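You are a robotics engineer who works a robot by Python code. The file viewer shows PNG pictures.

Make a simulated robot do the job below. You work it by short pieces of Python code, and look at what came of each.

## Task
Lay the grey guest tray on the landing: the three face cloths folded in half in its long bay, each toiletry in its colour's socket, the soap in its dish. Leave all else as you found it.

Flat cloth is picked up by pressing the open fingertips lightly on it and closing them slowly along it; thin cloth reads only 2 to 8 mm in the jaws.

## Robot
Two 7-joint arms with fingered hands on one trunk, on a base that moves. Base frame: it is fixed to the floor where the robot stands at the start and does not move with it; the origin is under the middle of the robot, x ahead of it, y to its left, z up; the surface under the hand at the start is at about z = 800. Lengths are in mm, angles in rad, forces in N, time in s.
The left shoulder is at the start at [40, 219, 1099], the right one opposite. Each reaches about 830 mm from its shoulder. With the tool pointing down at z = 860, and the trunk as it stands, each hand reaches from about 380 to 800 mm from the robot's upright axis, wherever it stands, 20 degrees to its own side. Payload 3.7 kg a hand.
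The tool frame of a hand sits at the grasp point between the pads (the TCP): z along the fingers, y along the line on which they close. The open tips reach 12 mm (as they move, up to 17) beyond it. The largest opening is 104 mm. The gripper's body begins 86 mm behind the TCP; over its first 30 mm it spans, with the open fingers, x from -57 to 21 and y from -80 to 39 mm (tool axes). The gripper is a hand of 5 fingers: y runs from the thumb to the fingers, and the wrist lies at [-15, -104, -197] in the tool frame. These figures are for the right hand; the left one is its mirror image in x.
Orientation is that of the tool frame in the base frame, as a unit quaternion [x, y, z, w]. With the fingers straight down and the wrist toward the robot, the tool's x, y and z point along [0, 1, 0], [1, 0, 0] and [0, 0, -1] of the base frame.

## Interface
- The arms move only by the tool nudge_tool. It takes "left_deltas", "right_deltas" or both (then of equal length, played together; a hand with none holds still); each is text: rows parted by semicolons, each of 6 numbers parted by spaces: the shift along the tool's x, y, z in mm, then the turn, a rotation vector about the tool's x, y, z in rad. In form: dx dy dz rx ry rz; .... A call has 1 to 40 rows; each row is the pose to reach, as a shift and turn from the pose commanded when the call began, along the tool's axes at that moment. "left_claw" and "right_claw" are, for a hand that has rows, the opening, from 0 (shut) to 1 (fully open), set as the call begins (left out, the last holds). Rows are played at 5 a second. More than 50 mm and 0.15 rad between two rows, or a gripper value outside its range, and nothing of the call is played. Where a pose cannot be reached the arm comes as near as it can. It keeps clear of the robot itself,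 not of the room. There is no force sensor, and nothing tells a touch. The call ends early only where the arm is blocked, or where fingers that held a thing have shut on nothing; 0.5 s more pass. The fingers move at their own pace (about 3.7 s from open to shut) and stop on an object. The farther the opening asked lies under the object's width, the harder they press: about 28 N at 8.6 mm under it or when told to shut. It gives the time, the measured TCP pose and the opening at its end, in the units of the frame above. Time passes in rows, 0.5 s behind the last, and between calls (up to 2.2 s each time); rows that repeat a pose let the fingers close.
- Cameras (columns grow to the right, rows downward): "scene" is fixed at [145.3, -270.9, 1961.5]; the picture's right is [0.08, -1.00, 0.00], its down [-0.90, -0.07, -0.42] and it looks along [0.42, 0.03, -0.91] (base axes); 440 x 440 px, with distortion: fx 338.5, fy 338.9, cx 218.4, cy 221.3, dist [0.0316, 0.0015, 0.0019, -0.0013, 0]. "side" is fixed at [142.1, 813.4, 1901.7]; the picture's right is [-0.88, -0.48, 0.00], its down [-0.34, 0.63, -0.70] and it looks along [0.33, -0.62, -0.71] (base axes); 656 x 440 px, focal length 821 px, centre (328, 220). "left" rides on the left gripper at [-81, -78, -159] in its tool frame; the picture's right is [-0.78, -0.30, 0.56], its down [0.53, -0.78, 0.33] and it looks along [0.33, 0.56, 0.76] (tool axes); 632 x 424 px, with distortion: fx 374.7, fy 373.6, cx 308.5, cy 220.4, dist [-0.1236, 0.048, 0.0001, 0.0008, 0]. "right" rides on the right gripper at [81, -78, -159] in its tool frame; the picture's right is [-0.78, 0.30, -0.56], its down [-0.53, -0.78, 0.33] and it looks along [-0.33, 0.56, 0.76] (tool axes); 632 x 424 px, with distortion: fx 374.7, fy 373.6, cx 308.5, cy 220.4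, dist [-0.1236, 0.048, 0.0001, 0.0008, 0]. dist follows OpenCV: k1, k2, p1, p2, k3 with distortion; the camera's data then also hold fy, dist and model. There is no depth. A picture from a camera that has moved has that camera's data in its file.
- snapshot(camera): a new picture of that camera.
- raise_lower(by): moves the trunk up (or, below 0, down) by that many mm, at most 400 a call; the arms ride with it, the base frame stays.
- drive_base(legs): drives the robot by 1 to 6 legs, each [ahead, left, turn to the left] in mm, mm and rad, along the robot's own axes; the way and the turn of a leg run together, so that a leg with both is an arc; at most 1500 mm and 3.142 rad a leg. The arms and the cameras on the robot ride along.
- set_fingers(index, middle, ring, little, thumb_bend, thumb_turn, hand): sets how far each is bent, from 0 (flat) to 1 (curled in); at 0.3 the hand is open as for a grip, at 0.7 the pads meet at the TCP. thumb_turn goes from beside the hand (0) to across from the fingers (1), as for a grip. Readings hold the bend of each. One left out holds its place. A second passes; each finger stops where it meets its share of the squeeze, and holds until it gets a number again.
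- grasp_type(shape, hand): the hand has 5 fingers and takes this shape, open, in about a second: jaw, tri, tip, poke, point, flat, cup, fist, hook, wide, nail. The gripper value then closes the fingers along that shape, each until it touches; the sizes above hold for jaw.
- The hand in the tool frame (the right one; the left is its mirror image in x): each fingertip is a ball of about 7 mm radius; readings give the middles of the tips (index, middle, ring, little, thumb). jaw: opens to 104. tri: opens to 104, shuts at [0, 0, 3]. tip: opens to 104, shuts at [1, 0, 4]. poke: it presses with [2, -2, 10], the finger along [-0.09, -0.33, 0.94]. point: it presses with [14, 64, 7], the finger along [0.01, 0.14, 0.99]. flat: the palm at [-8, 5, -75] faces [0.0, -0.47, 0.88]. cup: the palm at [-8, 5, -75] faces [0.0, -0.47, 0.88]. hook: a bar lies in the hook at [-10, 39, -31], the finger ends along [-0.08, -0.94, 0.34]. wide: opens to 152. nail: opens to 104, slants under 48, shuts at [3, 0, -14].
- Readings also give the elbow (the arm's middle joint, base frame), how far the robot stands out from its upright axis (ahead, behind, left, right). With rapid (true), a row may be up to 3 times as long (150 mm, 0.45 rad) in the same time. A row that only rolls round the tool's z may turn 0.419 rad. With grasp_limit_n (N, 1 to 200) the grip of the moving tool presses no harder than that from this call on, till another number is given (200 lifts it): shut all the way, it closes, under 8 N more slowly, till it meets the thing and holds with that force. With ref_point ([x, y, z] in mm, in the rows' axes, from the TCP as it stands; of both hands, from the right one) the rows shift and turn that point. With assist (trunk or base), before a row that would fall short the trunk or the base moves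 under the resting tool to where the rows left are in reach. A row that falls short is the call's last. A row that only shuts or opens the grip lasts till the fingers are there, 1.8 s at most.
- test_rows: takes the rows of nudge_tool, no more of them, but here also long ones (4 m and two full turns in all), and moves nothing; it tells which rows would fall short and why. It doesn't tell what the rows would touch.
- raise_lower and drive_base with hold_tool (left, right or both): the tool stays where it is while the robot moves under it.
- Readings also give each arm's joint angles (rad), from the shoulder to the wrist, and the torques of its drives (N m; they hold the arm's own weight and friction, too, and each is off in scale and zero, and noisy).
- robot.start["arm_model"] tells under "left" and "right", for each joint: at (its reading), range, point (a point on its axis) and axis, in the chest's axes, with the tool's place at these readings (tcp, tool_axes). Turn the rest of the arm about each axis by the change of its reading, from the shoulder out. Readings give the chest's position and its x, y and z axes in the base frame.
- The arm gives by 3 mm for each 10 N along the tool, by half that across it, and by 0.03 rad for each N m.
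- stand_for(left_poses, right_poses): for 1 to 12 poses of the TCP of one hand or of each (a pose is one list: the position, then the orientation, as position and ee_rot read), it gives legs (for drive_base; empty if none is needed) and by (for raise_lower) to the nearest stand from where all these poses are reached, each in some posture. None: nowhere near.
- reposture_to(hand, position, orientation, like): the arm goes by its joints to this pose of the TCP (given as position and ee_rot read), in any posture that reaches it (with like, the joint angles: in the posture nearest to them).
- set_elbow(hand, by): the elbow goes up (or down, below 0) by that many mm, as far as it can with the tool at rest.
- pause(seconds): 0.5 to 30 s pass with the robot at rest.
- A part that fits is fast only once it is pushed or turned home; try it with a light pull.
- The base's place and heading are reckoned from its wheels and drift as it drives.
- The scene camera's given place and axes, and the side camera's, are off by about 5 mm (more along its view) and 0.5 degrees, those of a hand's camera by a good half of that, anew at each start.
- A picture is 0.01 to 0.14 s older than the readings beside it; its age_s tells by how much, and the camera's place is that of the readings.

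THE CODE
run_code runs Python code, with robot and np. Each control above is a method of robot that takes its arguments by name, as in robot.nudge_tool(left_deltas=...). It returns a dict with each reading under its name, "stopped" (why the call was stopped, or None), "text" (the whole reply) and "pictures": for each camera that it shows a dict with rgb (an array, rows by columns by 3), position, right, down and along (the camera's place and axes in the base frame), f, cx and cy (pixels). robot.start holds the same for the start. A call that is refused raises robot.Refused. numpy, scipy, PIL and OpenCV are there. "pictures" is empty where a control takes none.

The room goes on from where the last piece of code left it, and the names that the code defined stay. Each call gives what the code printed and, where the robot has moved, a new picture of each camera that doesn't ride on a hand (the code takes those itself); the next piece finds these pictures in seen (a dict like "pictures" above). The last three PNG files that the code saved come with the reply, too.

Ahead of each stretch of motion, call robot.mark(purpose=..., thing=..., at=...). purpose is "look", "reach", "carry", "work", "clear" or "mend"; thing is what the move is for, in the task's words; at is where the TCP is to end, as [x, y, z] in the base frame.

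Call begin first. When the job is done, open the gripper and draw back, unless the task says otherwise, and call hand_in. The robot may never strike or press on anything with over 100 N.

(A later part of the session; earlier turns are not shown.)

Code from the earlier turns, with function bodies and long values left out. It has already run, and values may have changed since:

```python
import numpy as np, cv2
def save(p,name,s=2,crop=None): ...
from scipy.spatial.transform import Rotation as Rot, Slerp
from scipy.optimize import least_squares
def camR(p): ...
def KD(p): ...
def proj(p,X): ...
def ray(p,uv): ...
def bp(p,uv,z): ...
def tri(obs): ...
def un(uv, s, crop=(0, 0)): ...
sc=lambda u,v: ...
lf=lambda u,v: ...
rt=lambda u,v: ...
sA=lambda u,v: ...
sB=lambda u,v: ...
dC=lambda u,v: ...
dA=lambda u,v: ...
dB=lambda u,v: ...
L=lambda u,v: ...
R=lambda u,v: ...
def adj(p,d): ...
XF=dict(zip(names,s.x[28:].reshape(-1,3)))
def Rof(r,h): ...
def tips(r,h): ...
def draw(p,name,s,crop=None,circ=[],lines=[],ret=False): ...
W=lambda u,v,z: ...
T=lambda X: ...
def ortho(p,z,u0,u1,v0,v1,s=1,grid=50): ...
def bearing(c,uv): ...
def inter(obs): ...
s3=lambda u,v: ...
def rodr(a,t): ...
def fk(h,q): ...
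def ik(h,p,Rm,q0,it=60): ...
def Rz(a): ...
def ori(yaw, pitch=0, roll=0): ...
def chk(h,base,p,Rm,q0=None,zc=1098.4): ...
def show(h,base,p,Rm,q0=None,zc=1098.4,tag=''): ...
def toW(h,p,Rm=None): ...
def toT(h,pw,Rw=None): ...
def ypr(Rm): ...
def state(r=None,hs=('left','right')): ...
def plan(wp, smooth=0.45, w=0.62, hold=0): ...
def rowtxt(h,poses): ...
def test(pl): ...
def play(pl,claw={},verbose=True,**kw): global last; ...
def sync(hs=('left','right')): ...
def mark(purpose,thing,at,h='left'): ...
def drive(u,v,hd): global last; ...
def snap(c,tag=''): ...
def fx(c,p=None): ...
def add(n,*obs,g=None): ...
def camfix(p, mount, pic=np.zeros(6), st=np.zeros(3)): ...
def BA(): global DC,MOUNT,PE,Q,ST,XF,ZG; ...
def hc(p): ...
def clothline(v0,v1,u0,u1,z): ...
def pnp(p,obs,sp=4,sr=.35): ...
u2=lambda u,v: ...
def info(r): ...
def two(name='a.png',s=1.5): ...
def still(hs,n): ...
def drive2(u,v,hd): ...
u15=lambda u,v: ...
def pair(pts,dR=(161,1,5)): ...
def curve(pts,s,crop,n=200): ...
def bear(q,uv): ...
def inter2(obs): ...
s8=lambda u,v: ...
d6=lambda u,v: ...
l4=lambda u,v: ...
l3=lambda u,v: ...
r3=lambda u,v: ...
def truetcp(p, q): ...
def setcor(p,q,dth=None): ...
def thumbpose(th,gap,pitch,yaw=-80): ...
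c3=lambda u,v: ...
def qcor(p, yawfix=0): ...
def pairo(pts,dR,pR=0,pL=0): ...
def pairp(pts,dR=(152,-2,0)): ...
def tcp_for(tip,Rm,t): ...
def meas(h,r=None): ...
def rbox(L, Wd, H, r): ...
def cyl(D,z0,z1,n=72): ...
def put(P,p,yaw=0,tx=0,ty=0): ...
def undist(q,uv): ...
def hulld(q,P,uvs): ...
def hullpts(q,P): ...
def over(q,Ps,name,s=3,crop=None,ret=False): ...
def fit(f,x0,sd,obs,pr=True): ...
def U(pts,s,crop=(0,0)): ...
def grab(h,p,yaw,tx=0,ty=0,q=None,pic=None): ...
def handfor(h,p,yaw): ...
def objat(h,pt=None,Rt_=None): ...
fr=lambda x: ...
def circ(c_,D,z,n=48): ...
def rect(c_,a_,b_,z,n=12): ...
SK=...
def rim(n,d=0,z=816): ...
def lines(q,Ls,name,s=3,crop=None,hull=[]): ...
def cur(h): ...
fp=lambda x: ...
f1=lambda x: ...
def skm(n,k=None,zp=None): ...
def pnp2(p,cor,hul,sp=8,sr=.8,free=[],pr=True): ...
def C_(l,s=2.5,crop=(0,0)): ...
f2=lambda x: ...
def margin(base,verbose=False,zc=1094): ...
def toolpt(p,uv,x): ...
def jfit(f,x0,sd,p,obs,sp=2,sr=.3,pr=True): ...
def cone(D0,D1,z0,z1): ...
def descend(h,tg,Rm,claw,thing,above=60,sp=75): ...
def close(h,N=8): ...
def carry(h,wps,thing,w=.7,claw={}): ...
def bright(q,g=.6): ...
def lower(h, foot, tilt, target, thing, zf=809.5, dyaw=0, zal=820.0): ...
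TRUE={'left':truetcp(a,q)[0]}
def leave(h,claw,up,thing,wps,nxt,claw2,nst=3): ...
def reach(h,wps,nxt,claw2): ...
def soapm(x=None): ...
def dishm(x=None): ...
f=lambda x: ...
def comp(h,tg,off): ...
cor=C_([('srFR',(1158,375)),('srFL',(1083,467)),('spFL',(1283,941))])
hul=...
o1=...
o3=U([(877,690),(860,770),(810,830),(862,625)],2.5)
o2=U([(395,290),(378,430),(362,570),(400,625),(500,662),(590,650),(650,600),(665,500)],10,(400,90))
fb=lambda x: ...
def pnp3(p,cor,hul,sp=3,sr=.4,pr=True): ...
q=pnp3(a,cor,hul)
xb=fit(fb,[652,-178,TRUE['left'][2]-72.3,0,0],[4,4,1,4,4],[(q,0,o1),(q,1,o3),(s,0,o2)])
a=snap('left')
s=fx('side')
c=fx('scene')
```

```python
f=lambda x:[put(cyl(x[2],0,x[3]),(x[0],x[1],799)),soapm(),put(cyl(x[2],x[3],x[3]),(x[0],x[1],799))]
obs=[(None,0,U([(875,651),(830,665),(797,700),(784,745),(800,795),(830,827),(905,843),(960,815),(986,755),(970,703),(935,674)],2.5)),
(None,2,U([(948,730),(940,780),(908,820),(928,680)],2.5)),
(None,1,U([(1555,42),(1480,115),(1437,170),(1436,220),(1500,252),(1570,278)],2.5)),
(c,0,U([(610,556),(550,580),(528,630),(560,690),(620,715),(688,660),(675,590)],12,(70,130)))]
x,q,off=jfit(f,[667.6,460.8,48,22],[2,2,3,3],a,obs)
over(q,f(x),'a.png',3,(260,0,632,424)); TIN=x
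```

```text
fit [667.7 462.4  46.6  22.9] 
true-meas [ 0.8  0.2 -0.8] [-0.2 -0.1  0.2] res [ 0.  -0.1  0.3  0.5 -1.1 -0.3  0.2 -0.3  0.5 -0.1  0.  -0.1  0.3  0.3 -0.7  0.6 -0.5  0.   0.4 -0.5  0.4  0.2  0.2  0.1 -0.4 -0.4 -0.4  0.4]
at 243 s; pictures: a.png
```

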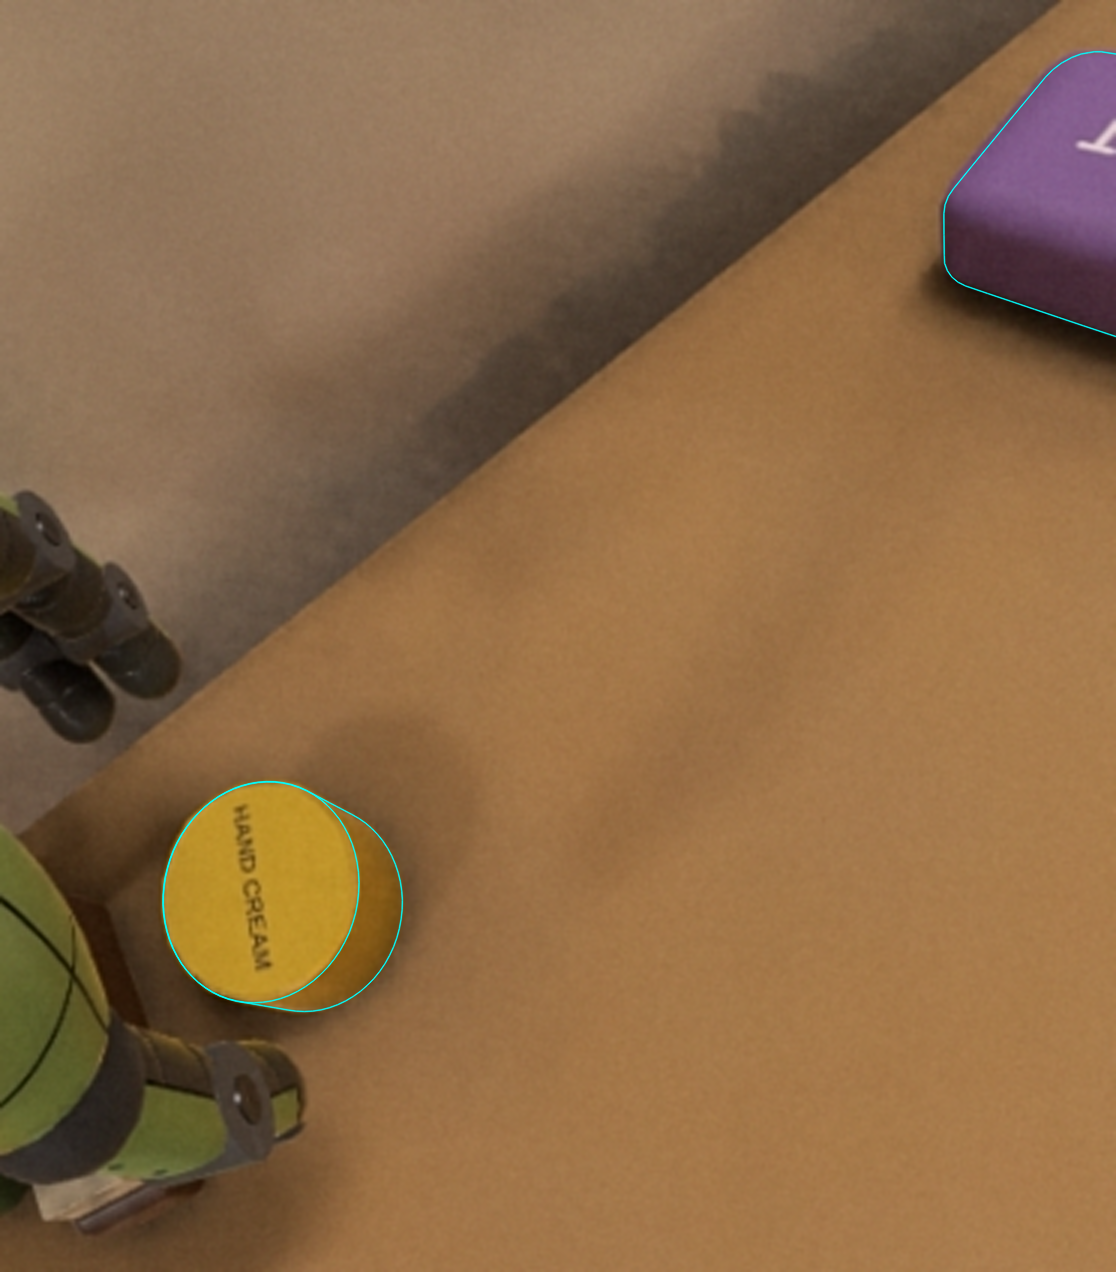

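```python
tg=np.array([667.7,462.4,818.5])-off-[-.7,1.5,-.8]; print(tg)
descend('left',tg,ori(-5,0),.61,'yellow tin',above=32,sp=60)
r=close('left',8)
a=snap('left'); save(a,'a.png',4,(230,170,460,400))
```

```text
[667.64 460.72 820.07]
left at [667.9 462.1 819.5] ypr [-5.4 -0.3  0. ] meas-cmd [ 0.2  1.3 -0.5] [-0.4 -0.3  0. ] gap 62.8 q [ 1.18  2.02 -1.63  1.81  1.37 -0.52  0.42] elbow [ 298.  559. 1138.]
base [103.4  76.7] -30.02 chest z 1093.4 t 245.5 stopped None
left at [667.9 462.1 819.4] ypr [-5.4 -0.3  0. ] meas-cmd [ 0.2  1.3 -0.6] [-0.4 -0.3  0. ] gap 40.0 q [ 1.18  2.02 -1.63  1.81  1.37 -0.52  0.42] elbow [ 298.  559. 1138.]
base [103.4  76.7] -30.02 chest z 1093.4 t 247.4 stopped None
[[-9.0, 25.5, 3.6], [8.6, 24.4, 3.6], [25.3, -6.4, -61.2], [35.8, -7.7, -66.3], [0.5, -28.5, 3.2]]
at 247 s; pictures: scene, side, a.png
```

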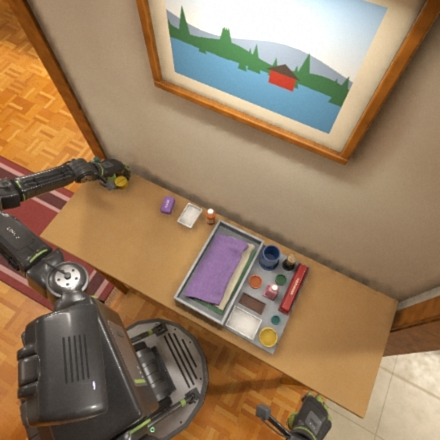

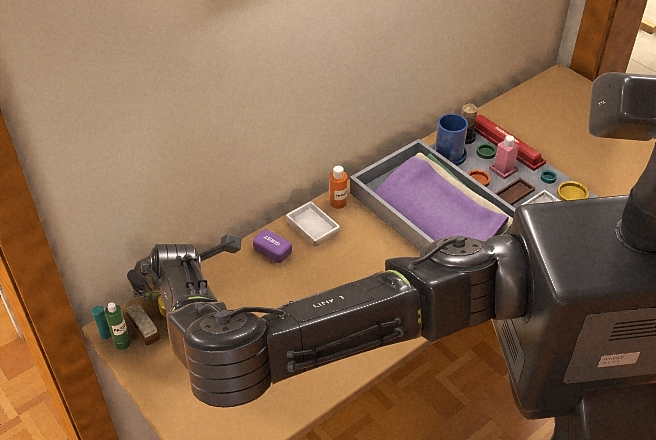

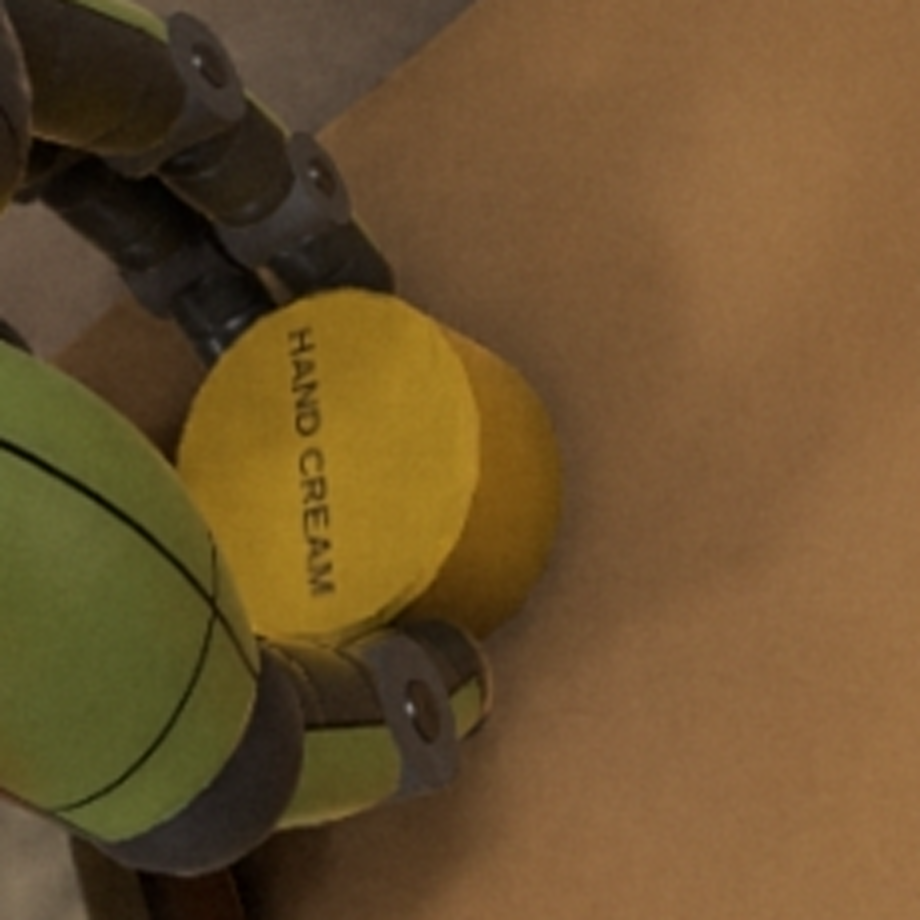

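```python
p0,R0=cur('left'); Rh=ori(-45,0)
r=carry('left',[(p0+[-4,-6,40],None,100),((625,340,905),ori(-14,0),200),((470,-110,905),ori(-40,0),235),((425,-270,878),Rh,190),((420,-281,846),Rh,70)],'yellow tin')
a=snap('left'); save(bright(a,.8),'a.png',2.5); s=fx('side'); save(bright(s,.8),'s.png',10,(510,120,630,220))
```

```text
left hand would fall short: row 11, 12, 13 (row 11: joint 4 at its end (1 is at the shoulder); short by 12.0 mm and 0.017 rad; another posture of the arm reaches the last pose; with assist the robot looks for a place from which the rows are in reach)
left fingertips at the last pose, as now bent (base frame): [[292.0, -439.0, 839.0], [308.0, -431.0, 840.0], [310.0, -395.0, 904.0], [320.0, -390.0, 909.0], [278.0, -385.0, 840.0]]
at 247 s; pictures: scene, side, a.png, s.png
```

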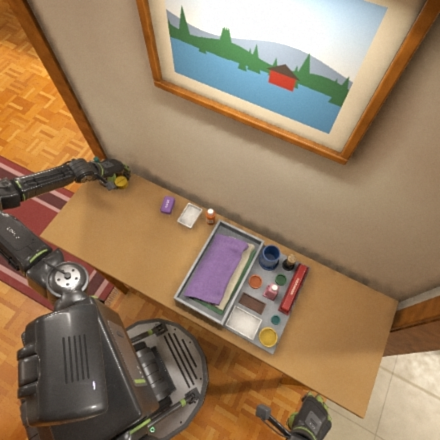

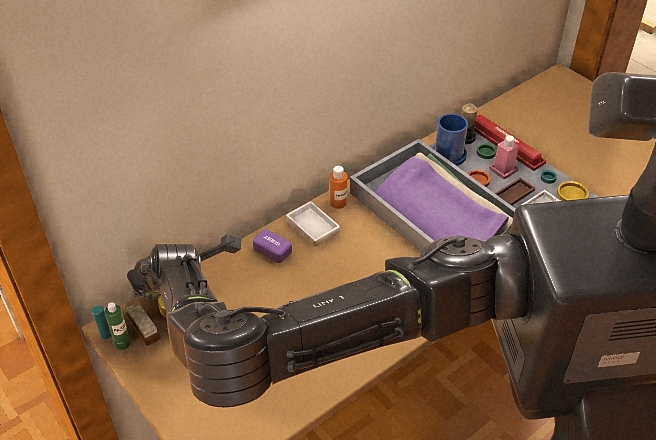

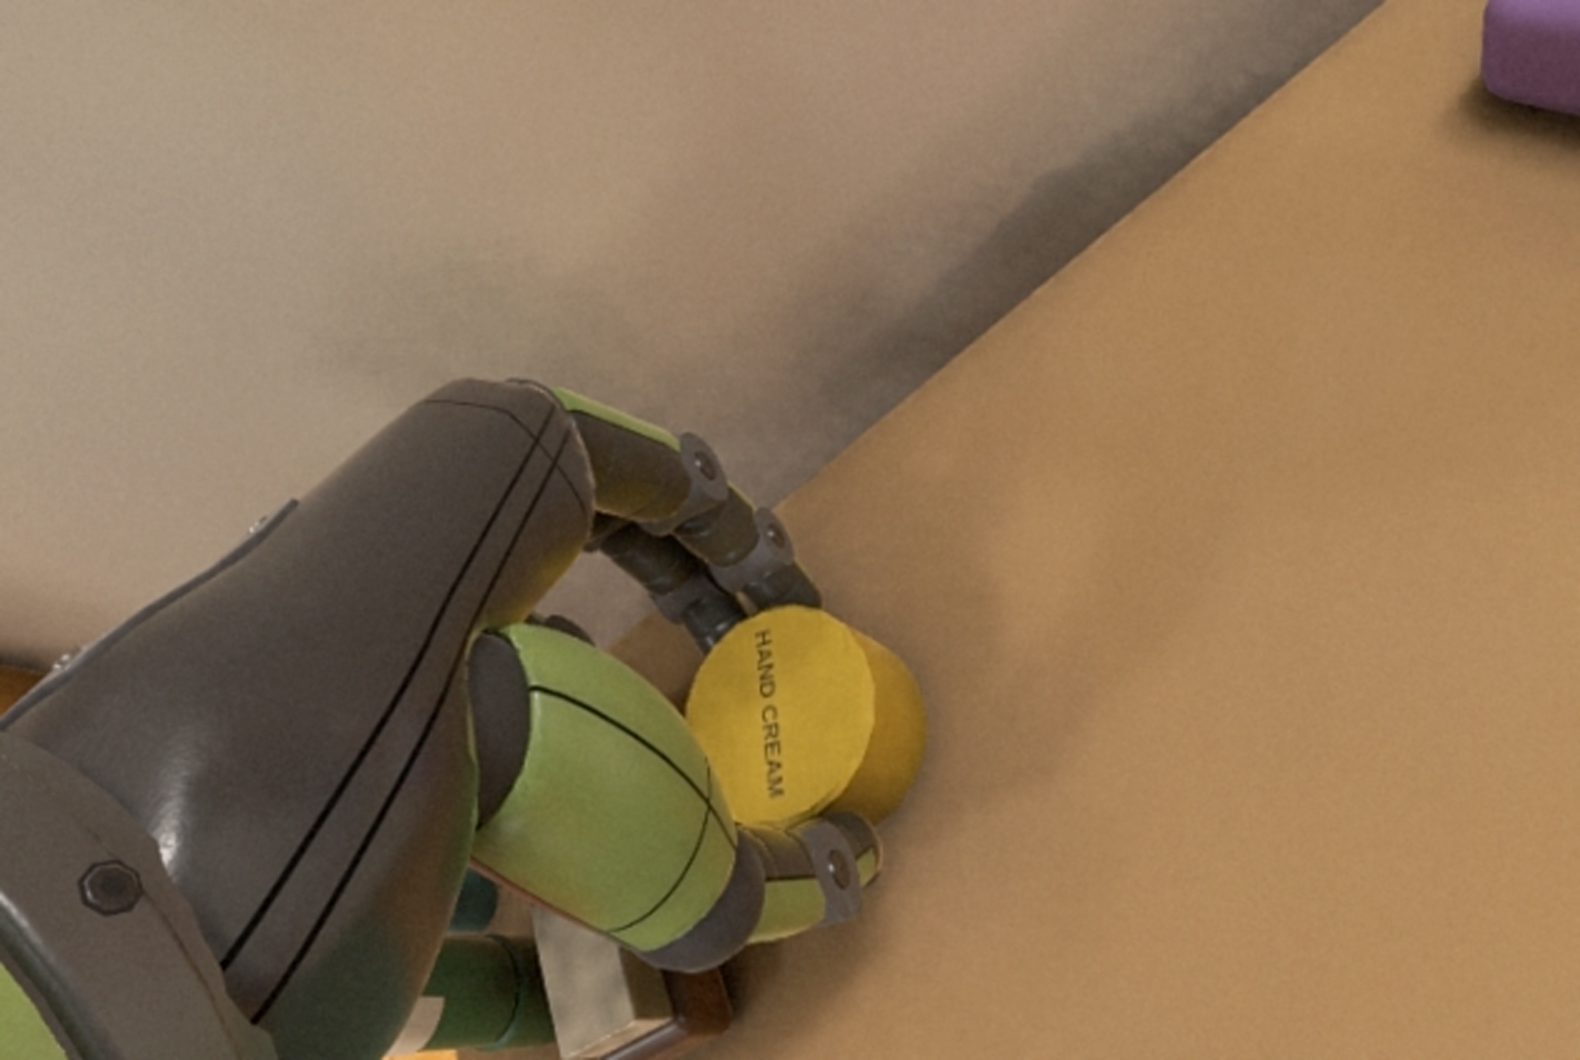

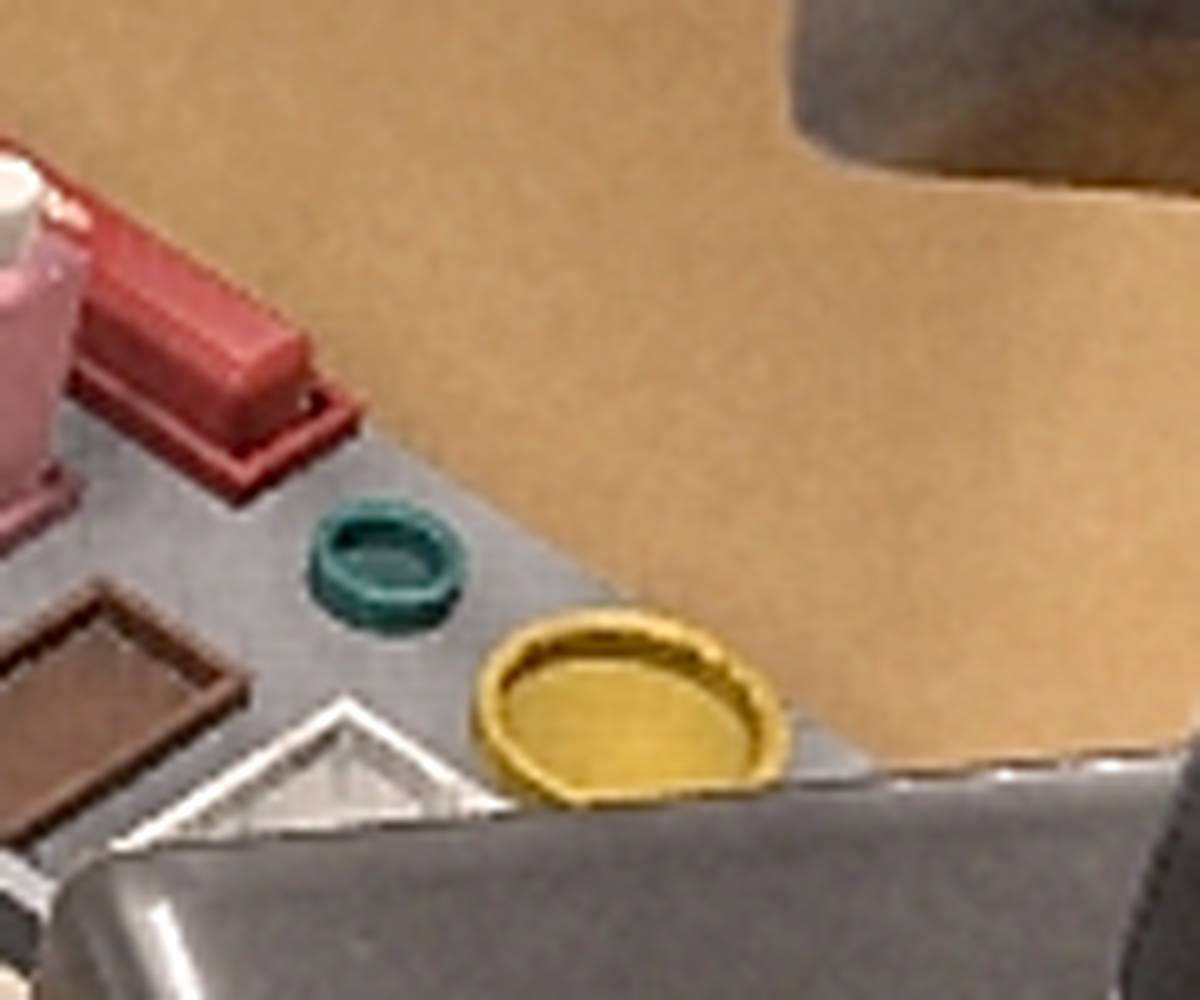

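```python
r=carry('left',[(p0+[-4,-6,40],None,100),((640,340,903),ori(-18,0),200),((595,70,903),ori(-38,0),235),((475,-150,903),Rh,235),((425,-270,878),Rh,190),((420,-281,846),Rh,70)],'yellow tin')
a=snap('left'); save(bright(a,.8),'a.png',2.5); s=fx('side'); save(bright(s,.8),'s.png',10,(510,120,630,220))
```

```text
left at [ 417.8 -278.8  847.5] ypr [-45.2   0.   -0.4] meas-cmd [-2.2  2.2  1.5] [-0.2  0.  -0.4] gap 39.5 q [ 1.31 -0.   -1.48  1.63  0.69 -1.53  1.35] elbow [ 501.   76. 1016.]
base [103.4  76.7] -30.02 chest z 1094.0 t 253.4 stopped None
at 253 s; pictures: scene, side, a.png, s.png
```

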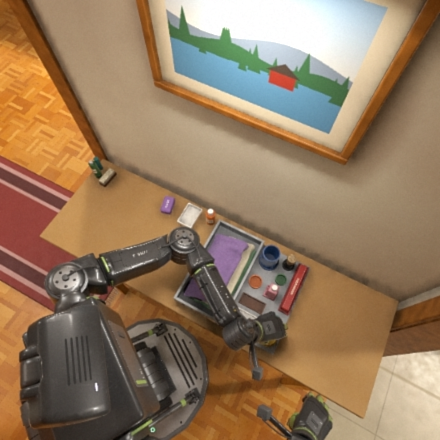

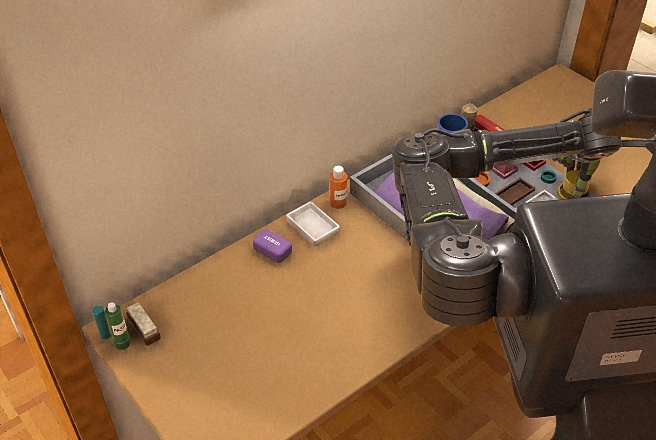

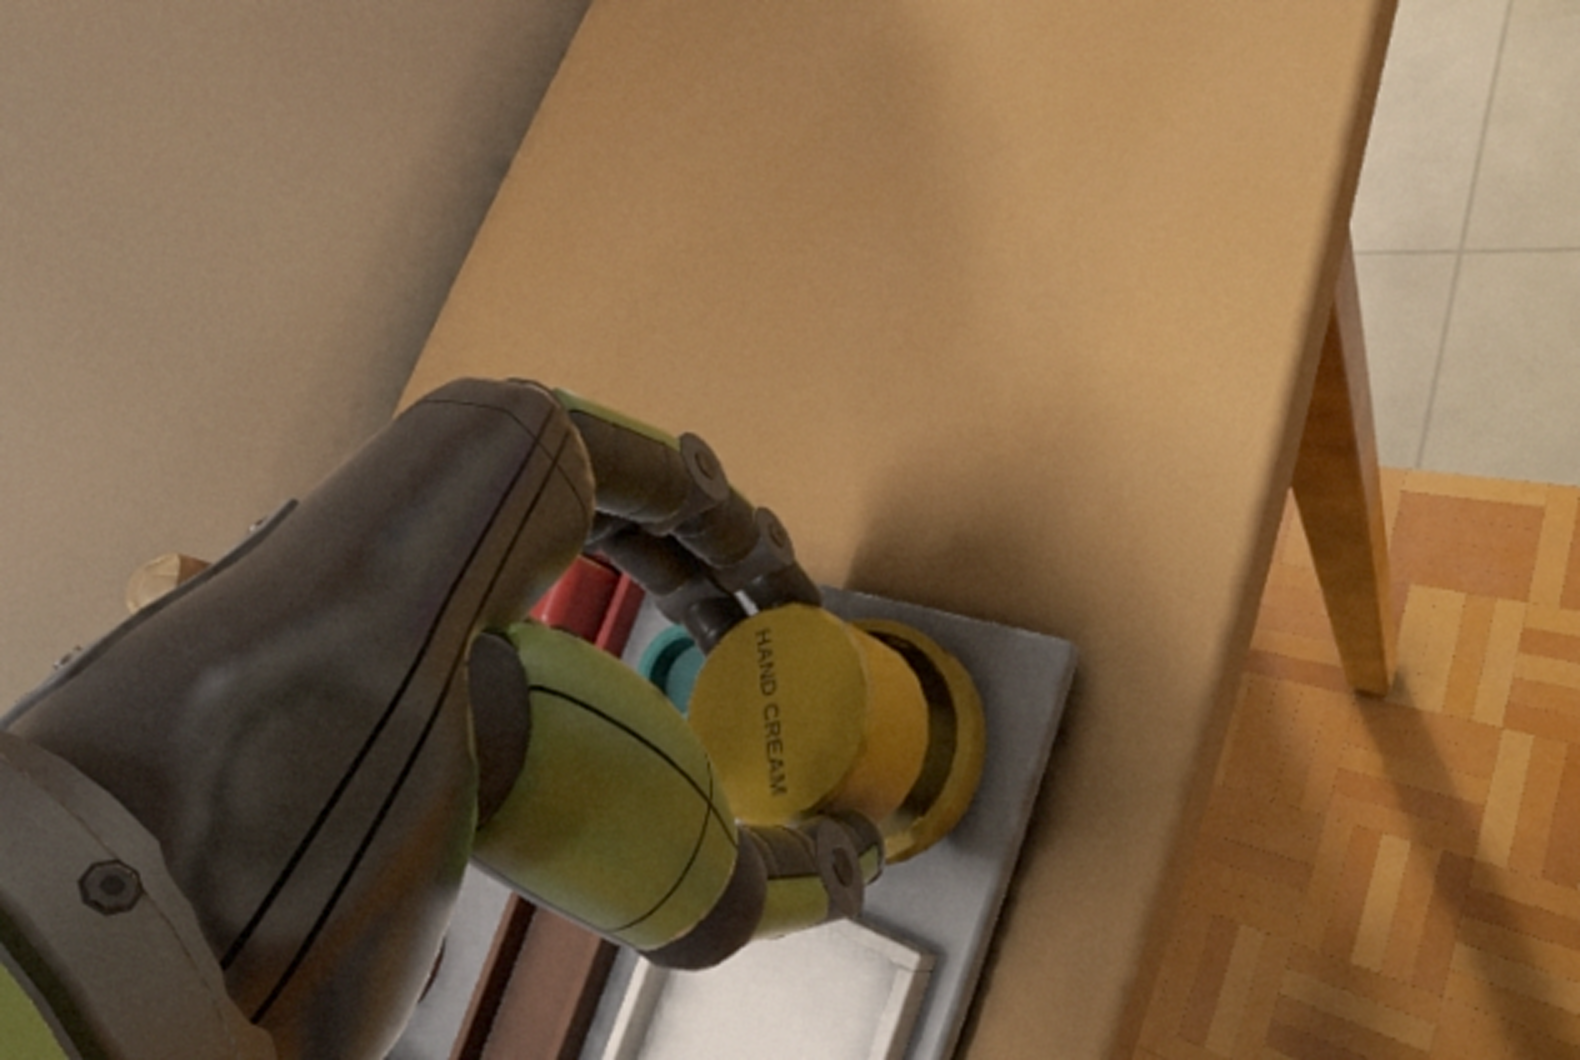

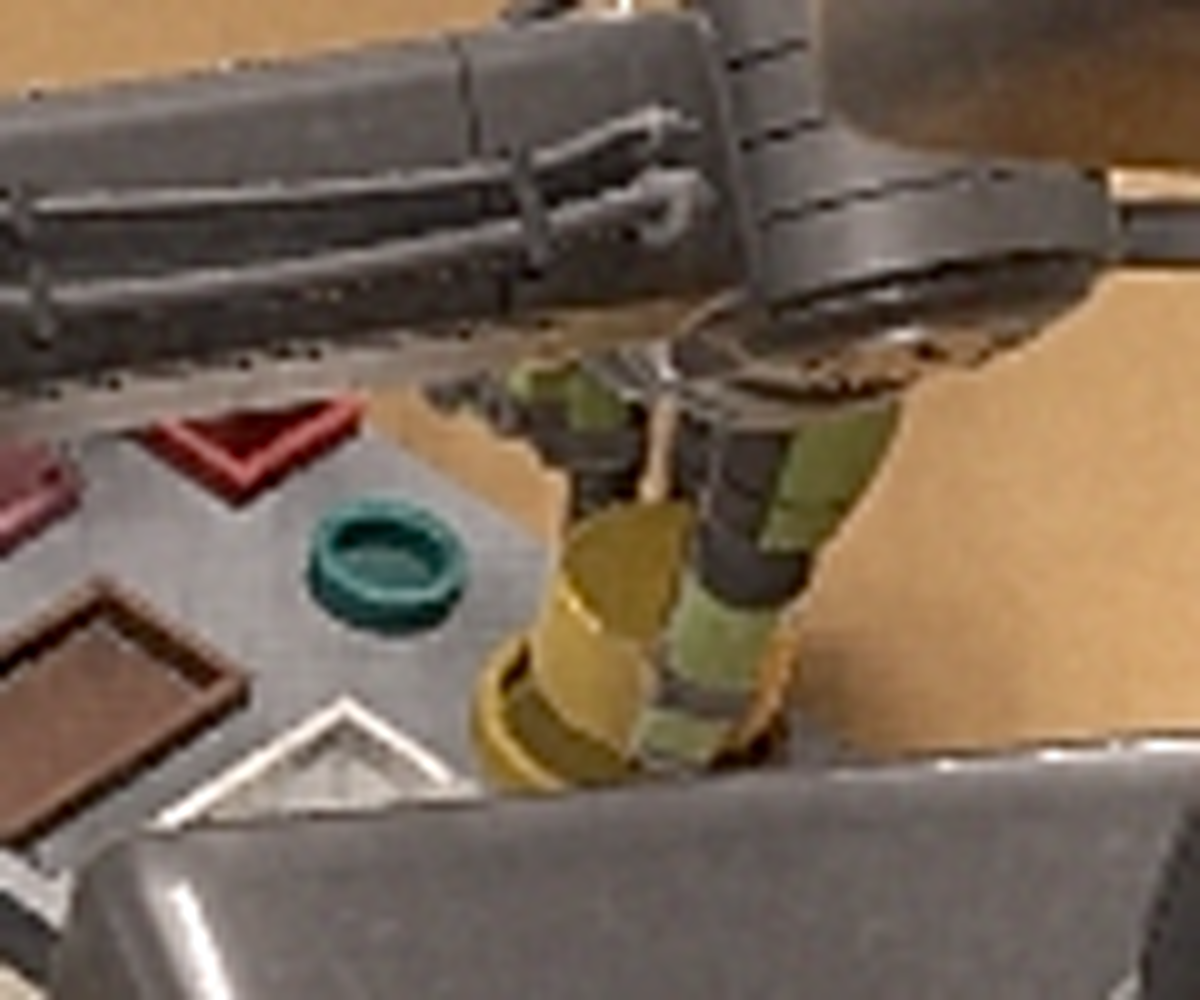

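```python
SK['yellow']=[419,-280.9,59.5]
cor=C_([('swNR',(930,960))])
hul={'yellow':U([(880,620),(930,638),(970,678),(989,740),(975,800),(940,838),(895,861)],2.5),'teal':U([(675,626),(650,643),(638,668)],2.5)}
q=pnp3(a,cor,hul)
o1=U([(795,603),(750,615),(710,650),(688,705),(850,623),(900,655),(926,710),(918,775),(893,812)],2.5)
o3=U([(872,690),(858,760),(820,808),(845,625)],2.5)
o2=U([(565,540),(535,620),(535,680),(580,730),(630,757),(650,500),(790,640),(770,720)],10,(510,120))
fb=lambda x:[put(cyl(46.6,0,22.9),x[:3],0,x[3],x[4]),put(cyl(46.6,22.9,22.9),x[:3],0,x[3],x[4])]
xb=fit(fb,[419,-281,TRUE['left'][2]-19.6,0,0],[4,4,1,4,4],[(q,0,o1),(q,1,o3),(s,0,o2)])
lines(bright(q),[rim(n,d) for n in SK for d in (0,4)],'a.png',6,(200,210,450,424),fb(xb))
lines(bright(s),[rim(n,d) for n in ('yellow','teal') for d in (0,4)],'s.png',12,(530,160,610,210),fb(xb))
```

```text
true [ 417.9 -278.5  846. ] true-meas [ 0.1  0.3 -1.5] [-0.5 -0.5  0. ] res [-4.3 -3.8 -0.7 -0.6 -1.1 -0.1 -0.3 -2.6 -3.1  0.1  0.5  0.1]
fit [ 417.6 -280.5  829.4    0.     2.1] sd [0.6 0.4 0.8 0.9 0.6] res [ 0.   0.   0.7  0.3  0.3 -0.2  0.1  0.7  0.7 -0.1 -0.2 -0.   0.  -0.4  0.2 -0.2  0.   0.7  0.4 -0.4  0. ]
at 253 s; pictures: a.png, s.png
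```

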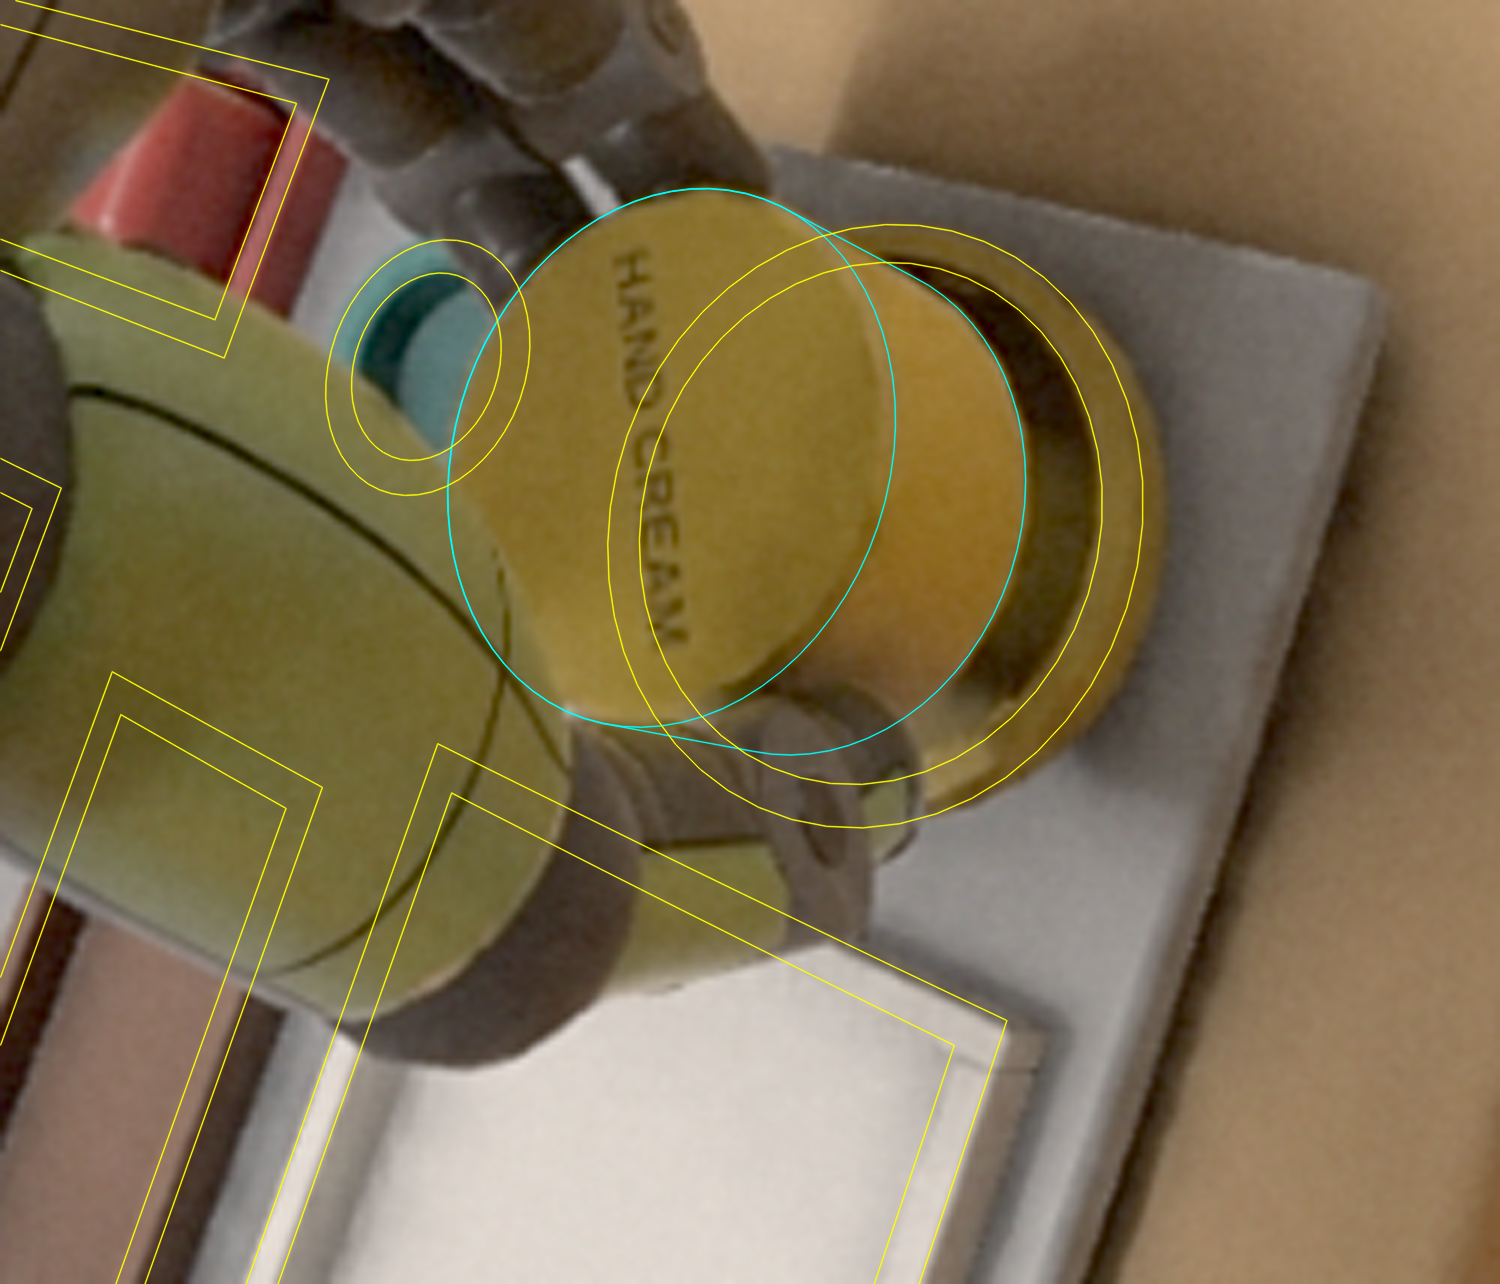

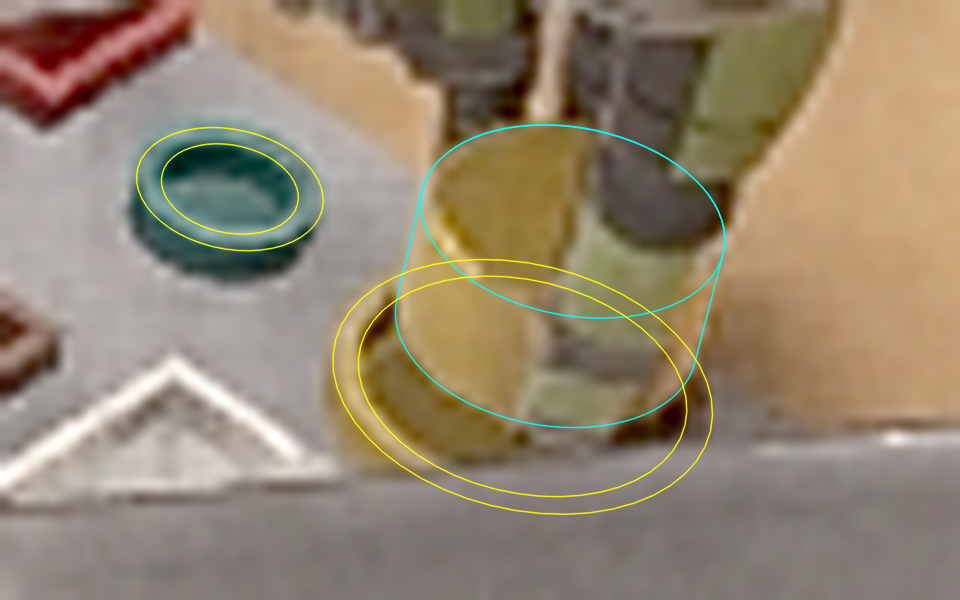

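```python
import inspect
print(xb, TRUE, meas('left'), cur('left'))
p=snap('left'); save(p,'l.png',2.0)
```

```text
[ 417.57 -280.53  829.36    0.04    2.05] {'left': array([ 417.89, -278.52,  845.98])} (array([ 417.8 , -278.83,  847.53]), array([[ 0.71,  0.7 , -0.  ],
       [ 0.7 , -0.71, -0.  ],
       [-0.01,  0.  , -1.  ]])) (array([ 420., -281.,  846.]), array([[ 0.71,  0.71,  0.  ],
       [ 0.71, -0.71,  0.  ],
       [ 0.  ,  0.  , -1.  ]]))
at 253 s; pictures: l.png
```

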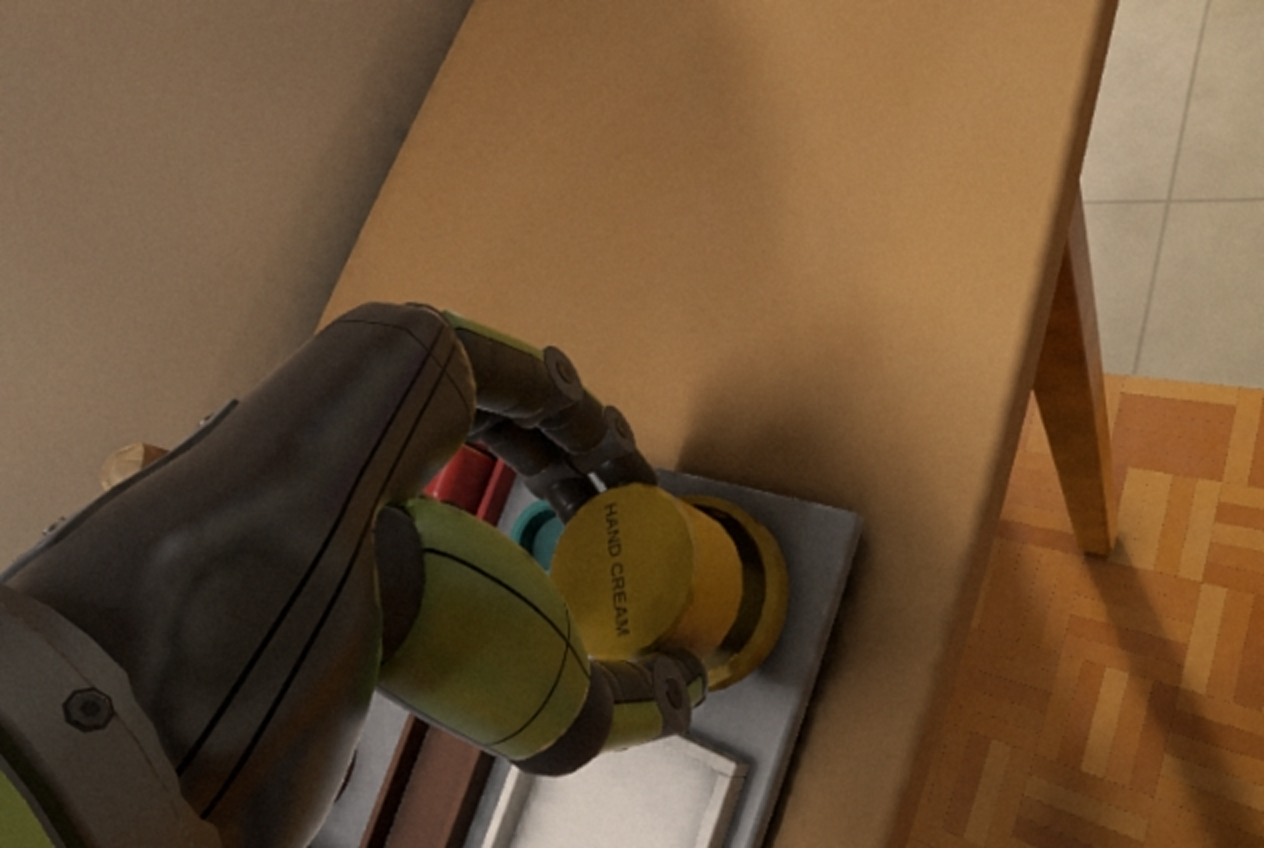

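```python
r=lower('left',np.array([417.6,-280.5,827.5]),(0,1.0),SK['yellow'],'yellow hand cream tin',zf=809.3)
print(meas('left')[0],cur('left')[0])
p=snap('left'); save(p,'l.png',2.5,(200,170,480,400))
```

```text
left at [ 419.1 -279.6  830. ] ypr [-45.2   0.5   0.4] meas-cmd [-2.   1.8  2.2] [-0.2 -0.2 -0.4] gap 39.6 q [ 1.29 -0.01 -1.51  1.62  0.64 -1.51  1.36] elbow [ 498.   77. 1007.]
base [103.4  76.7] -30.02 chest z 1094.0 t 254.7 stopped None
foot z about 810.0
[ 419.08 -279.62  830.03] [ 421.08 -281.4   827.8 ]
at 255 s; pictures: scene, side, l.png
```

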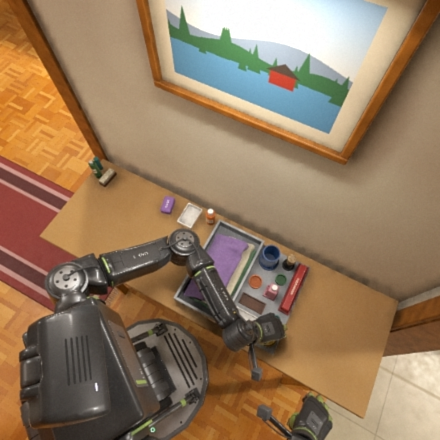

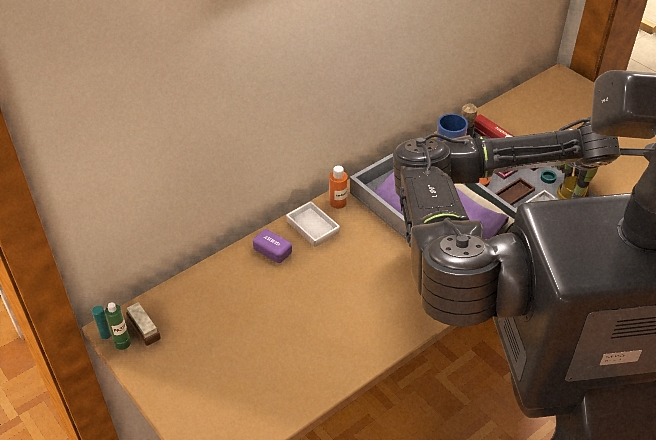

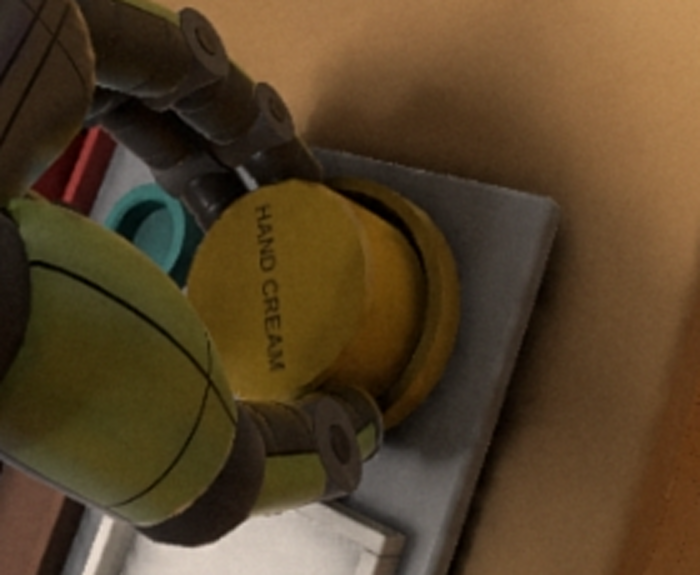

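```python
for yw in (0,-15,-25):
    wps=[((425,-275,895),ori(-45,0),150),((475,-150,930),ori(-35,0),230),((595,70,935),ori(-25,0),230),((640,340,935),ori(yw,3),230),((660,564,926),ori(yw,5),200),((660,564,876),ori(yw,5),200)]
    pl=plan({'left':wps},w=.7); r=robot.test_rows(left_deltas=rowtxt('left',pl['left'][:40])); print(yw,len(pl['left']),r['text'][:300])
```

```text
0 26 every row is in reach
left fingertips at the last pose, as now bent (base frame): [[844.0, 269.0, 868.0], [850.0, 286.0, 868.0], [824.0, 314.0, 935.0], [826.0, 326.0, 940.0], [797.0, 297.0, 865.0]]
-15 26 every row is in reach
left fingertips at the last pose, as now bent (base frame): [[839.0, 264.0, 868.0], [849.0, 279.0, 868.0], [831.0, 313.0, 935.0], [836.0, 324.0, 940.0], [800.0, 304.0, 865.0]]
-25 26 every row is in reach
left fingertips at the last pose, as now bent (base frame): [[835.0, 262.0, 868.0], [847.0, 275.0, 868.0], [835.0, 311.0, 935.0], [842.0, 321.0, 940.0], [804.0, 308.0, 865.0]]
at 255 s; pictures: scene, side
```

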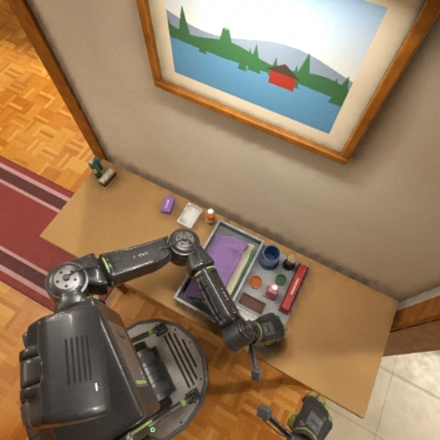

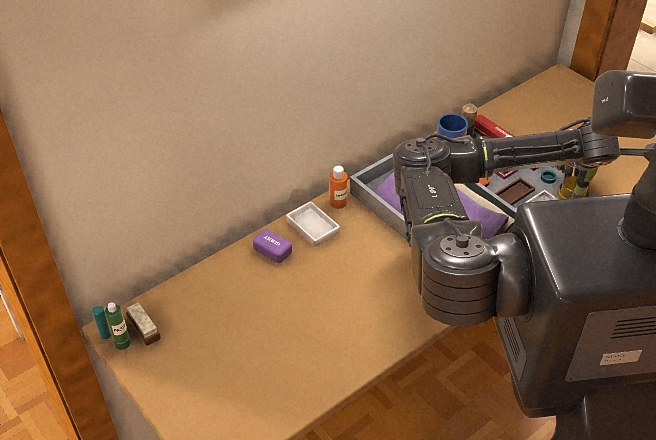

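```python
wps=[((475,-150,930),ori(-35,0),230),((595,70,935),ori(-25,0),230),((640,340,935),ori(-15,3),230),((660,564,924),ori(-15,5),200)]
r=leave('left',.58,55,'yellow hand cream tin',wps,'green paste bottle',.45)
p=snap('left'); save(p,'l.png',2.5,(150,140,560,424))
```

```text
left at [659.8 564.9 923. ] ypr [-15.1   4.6  -0.3] meas-cmd [-0.2  0.9 -1. ] [-0.1 -0.4 -0.3] gap 47.1 q [ 1.49  2.15 -1.51  1.49  1.94 -0.9  -0.48] elbow [ 250.  566. 1109.]
base [103.4  76.7] -30.02 chest z 1093.8 t 262.9 stopped None
at 263 s; pictures: scene, side, l.png
```

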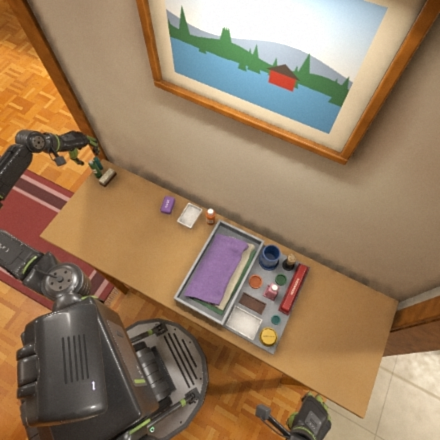

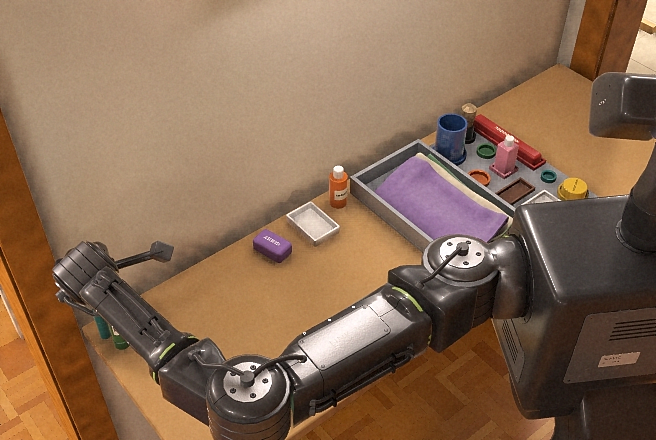

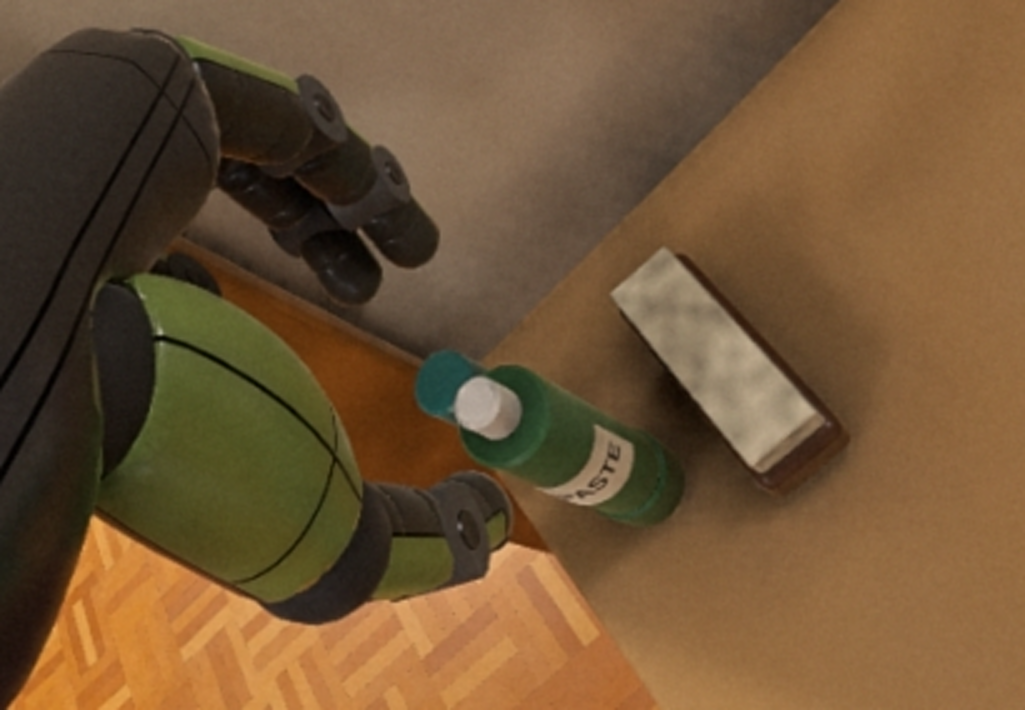

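```python
pg=p; q=qcor(pg); cr=(290,220,510,370)
Ms=[put(cyl(27,0,83),(660.2,564,799),0),put(cyl(13,83,95),(660.2,564,799),0),put(cyl(20,0,64.5),(691.6,578,799),0),put(rbox(72,25,28,2),(663,521.5,799),3)]
over(bright(q,1.3),Ms,'a.png',5,cr); save(bright(q,1.3),'b.png',5,cr)
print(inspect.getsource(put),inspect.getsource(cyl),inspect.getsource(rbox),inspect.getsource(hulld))
```

```text
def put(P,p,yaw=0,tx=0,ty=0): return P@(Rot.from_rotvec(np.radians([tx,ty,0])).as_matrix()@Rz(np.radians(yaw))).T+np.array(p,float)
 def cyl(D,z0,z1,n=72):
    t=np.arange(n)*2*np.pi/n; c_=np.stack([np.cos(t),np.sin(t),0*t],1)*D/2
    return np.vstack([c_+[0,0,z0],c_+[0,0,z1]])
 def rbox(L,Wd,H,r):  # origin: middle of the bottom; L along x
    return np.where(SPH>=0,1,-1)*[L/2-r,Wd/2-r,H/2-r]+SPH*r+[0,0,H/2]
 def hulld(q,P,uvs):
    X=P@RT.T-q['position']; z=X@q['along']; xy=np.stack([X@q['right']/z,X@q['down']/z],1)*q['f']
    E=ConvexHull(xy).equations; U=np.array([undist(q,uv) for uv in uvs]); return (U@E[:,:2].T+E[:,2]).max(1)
at 263 s; pictures: a.png, b.png
```

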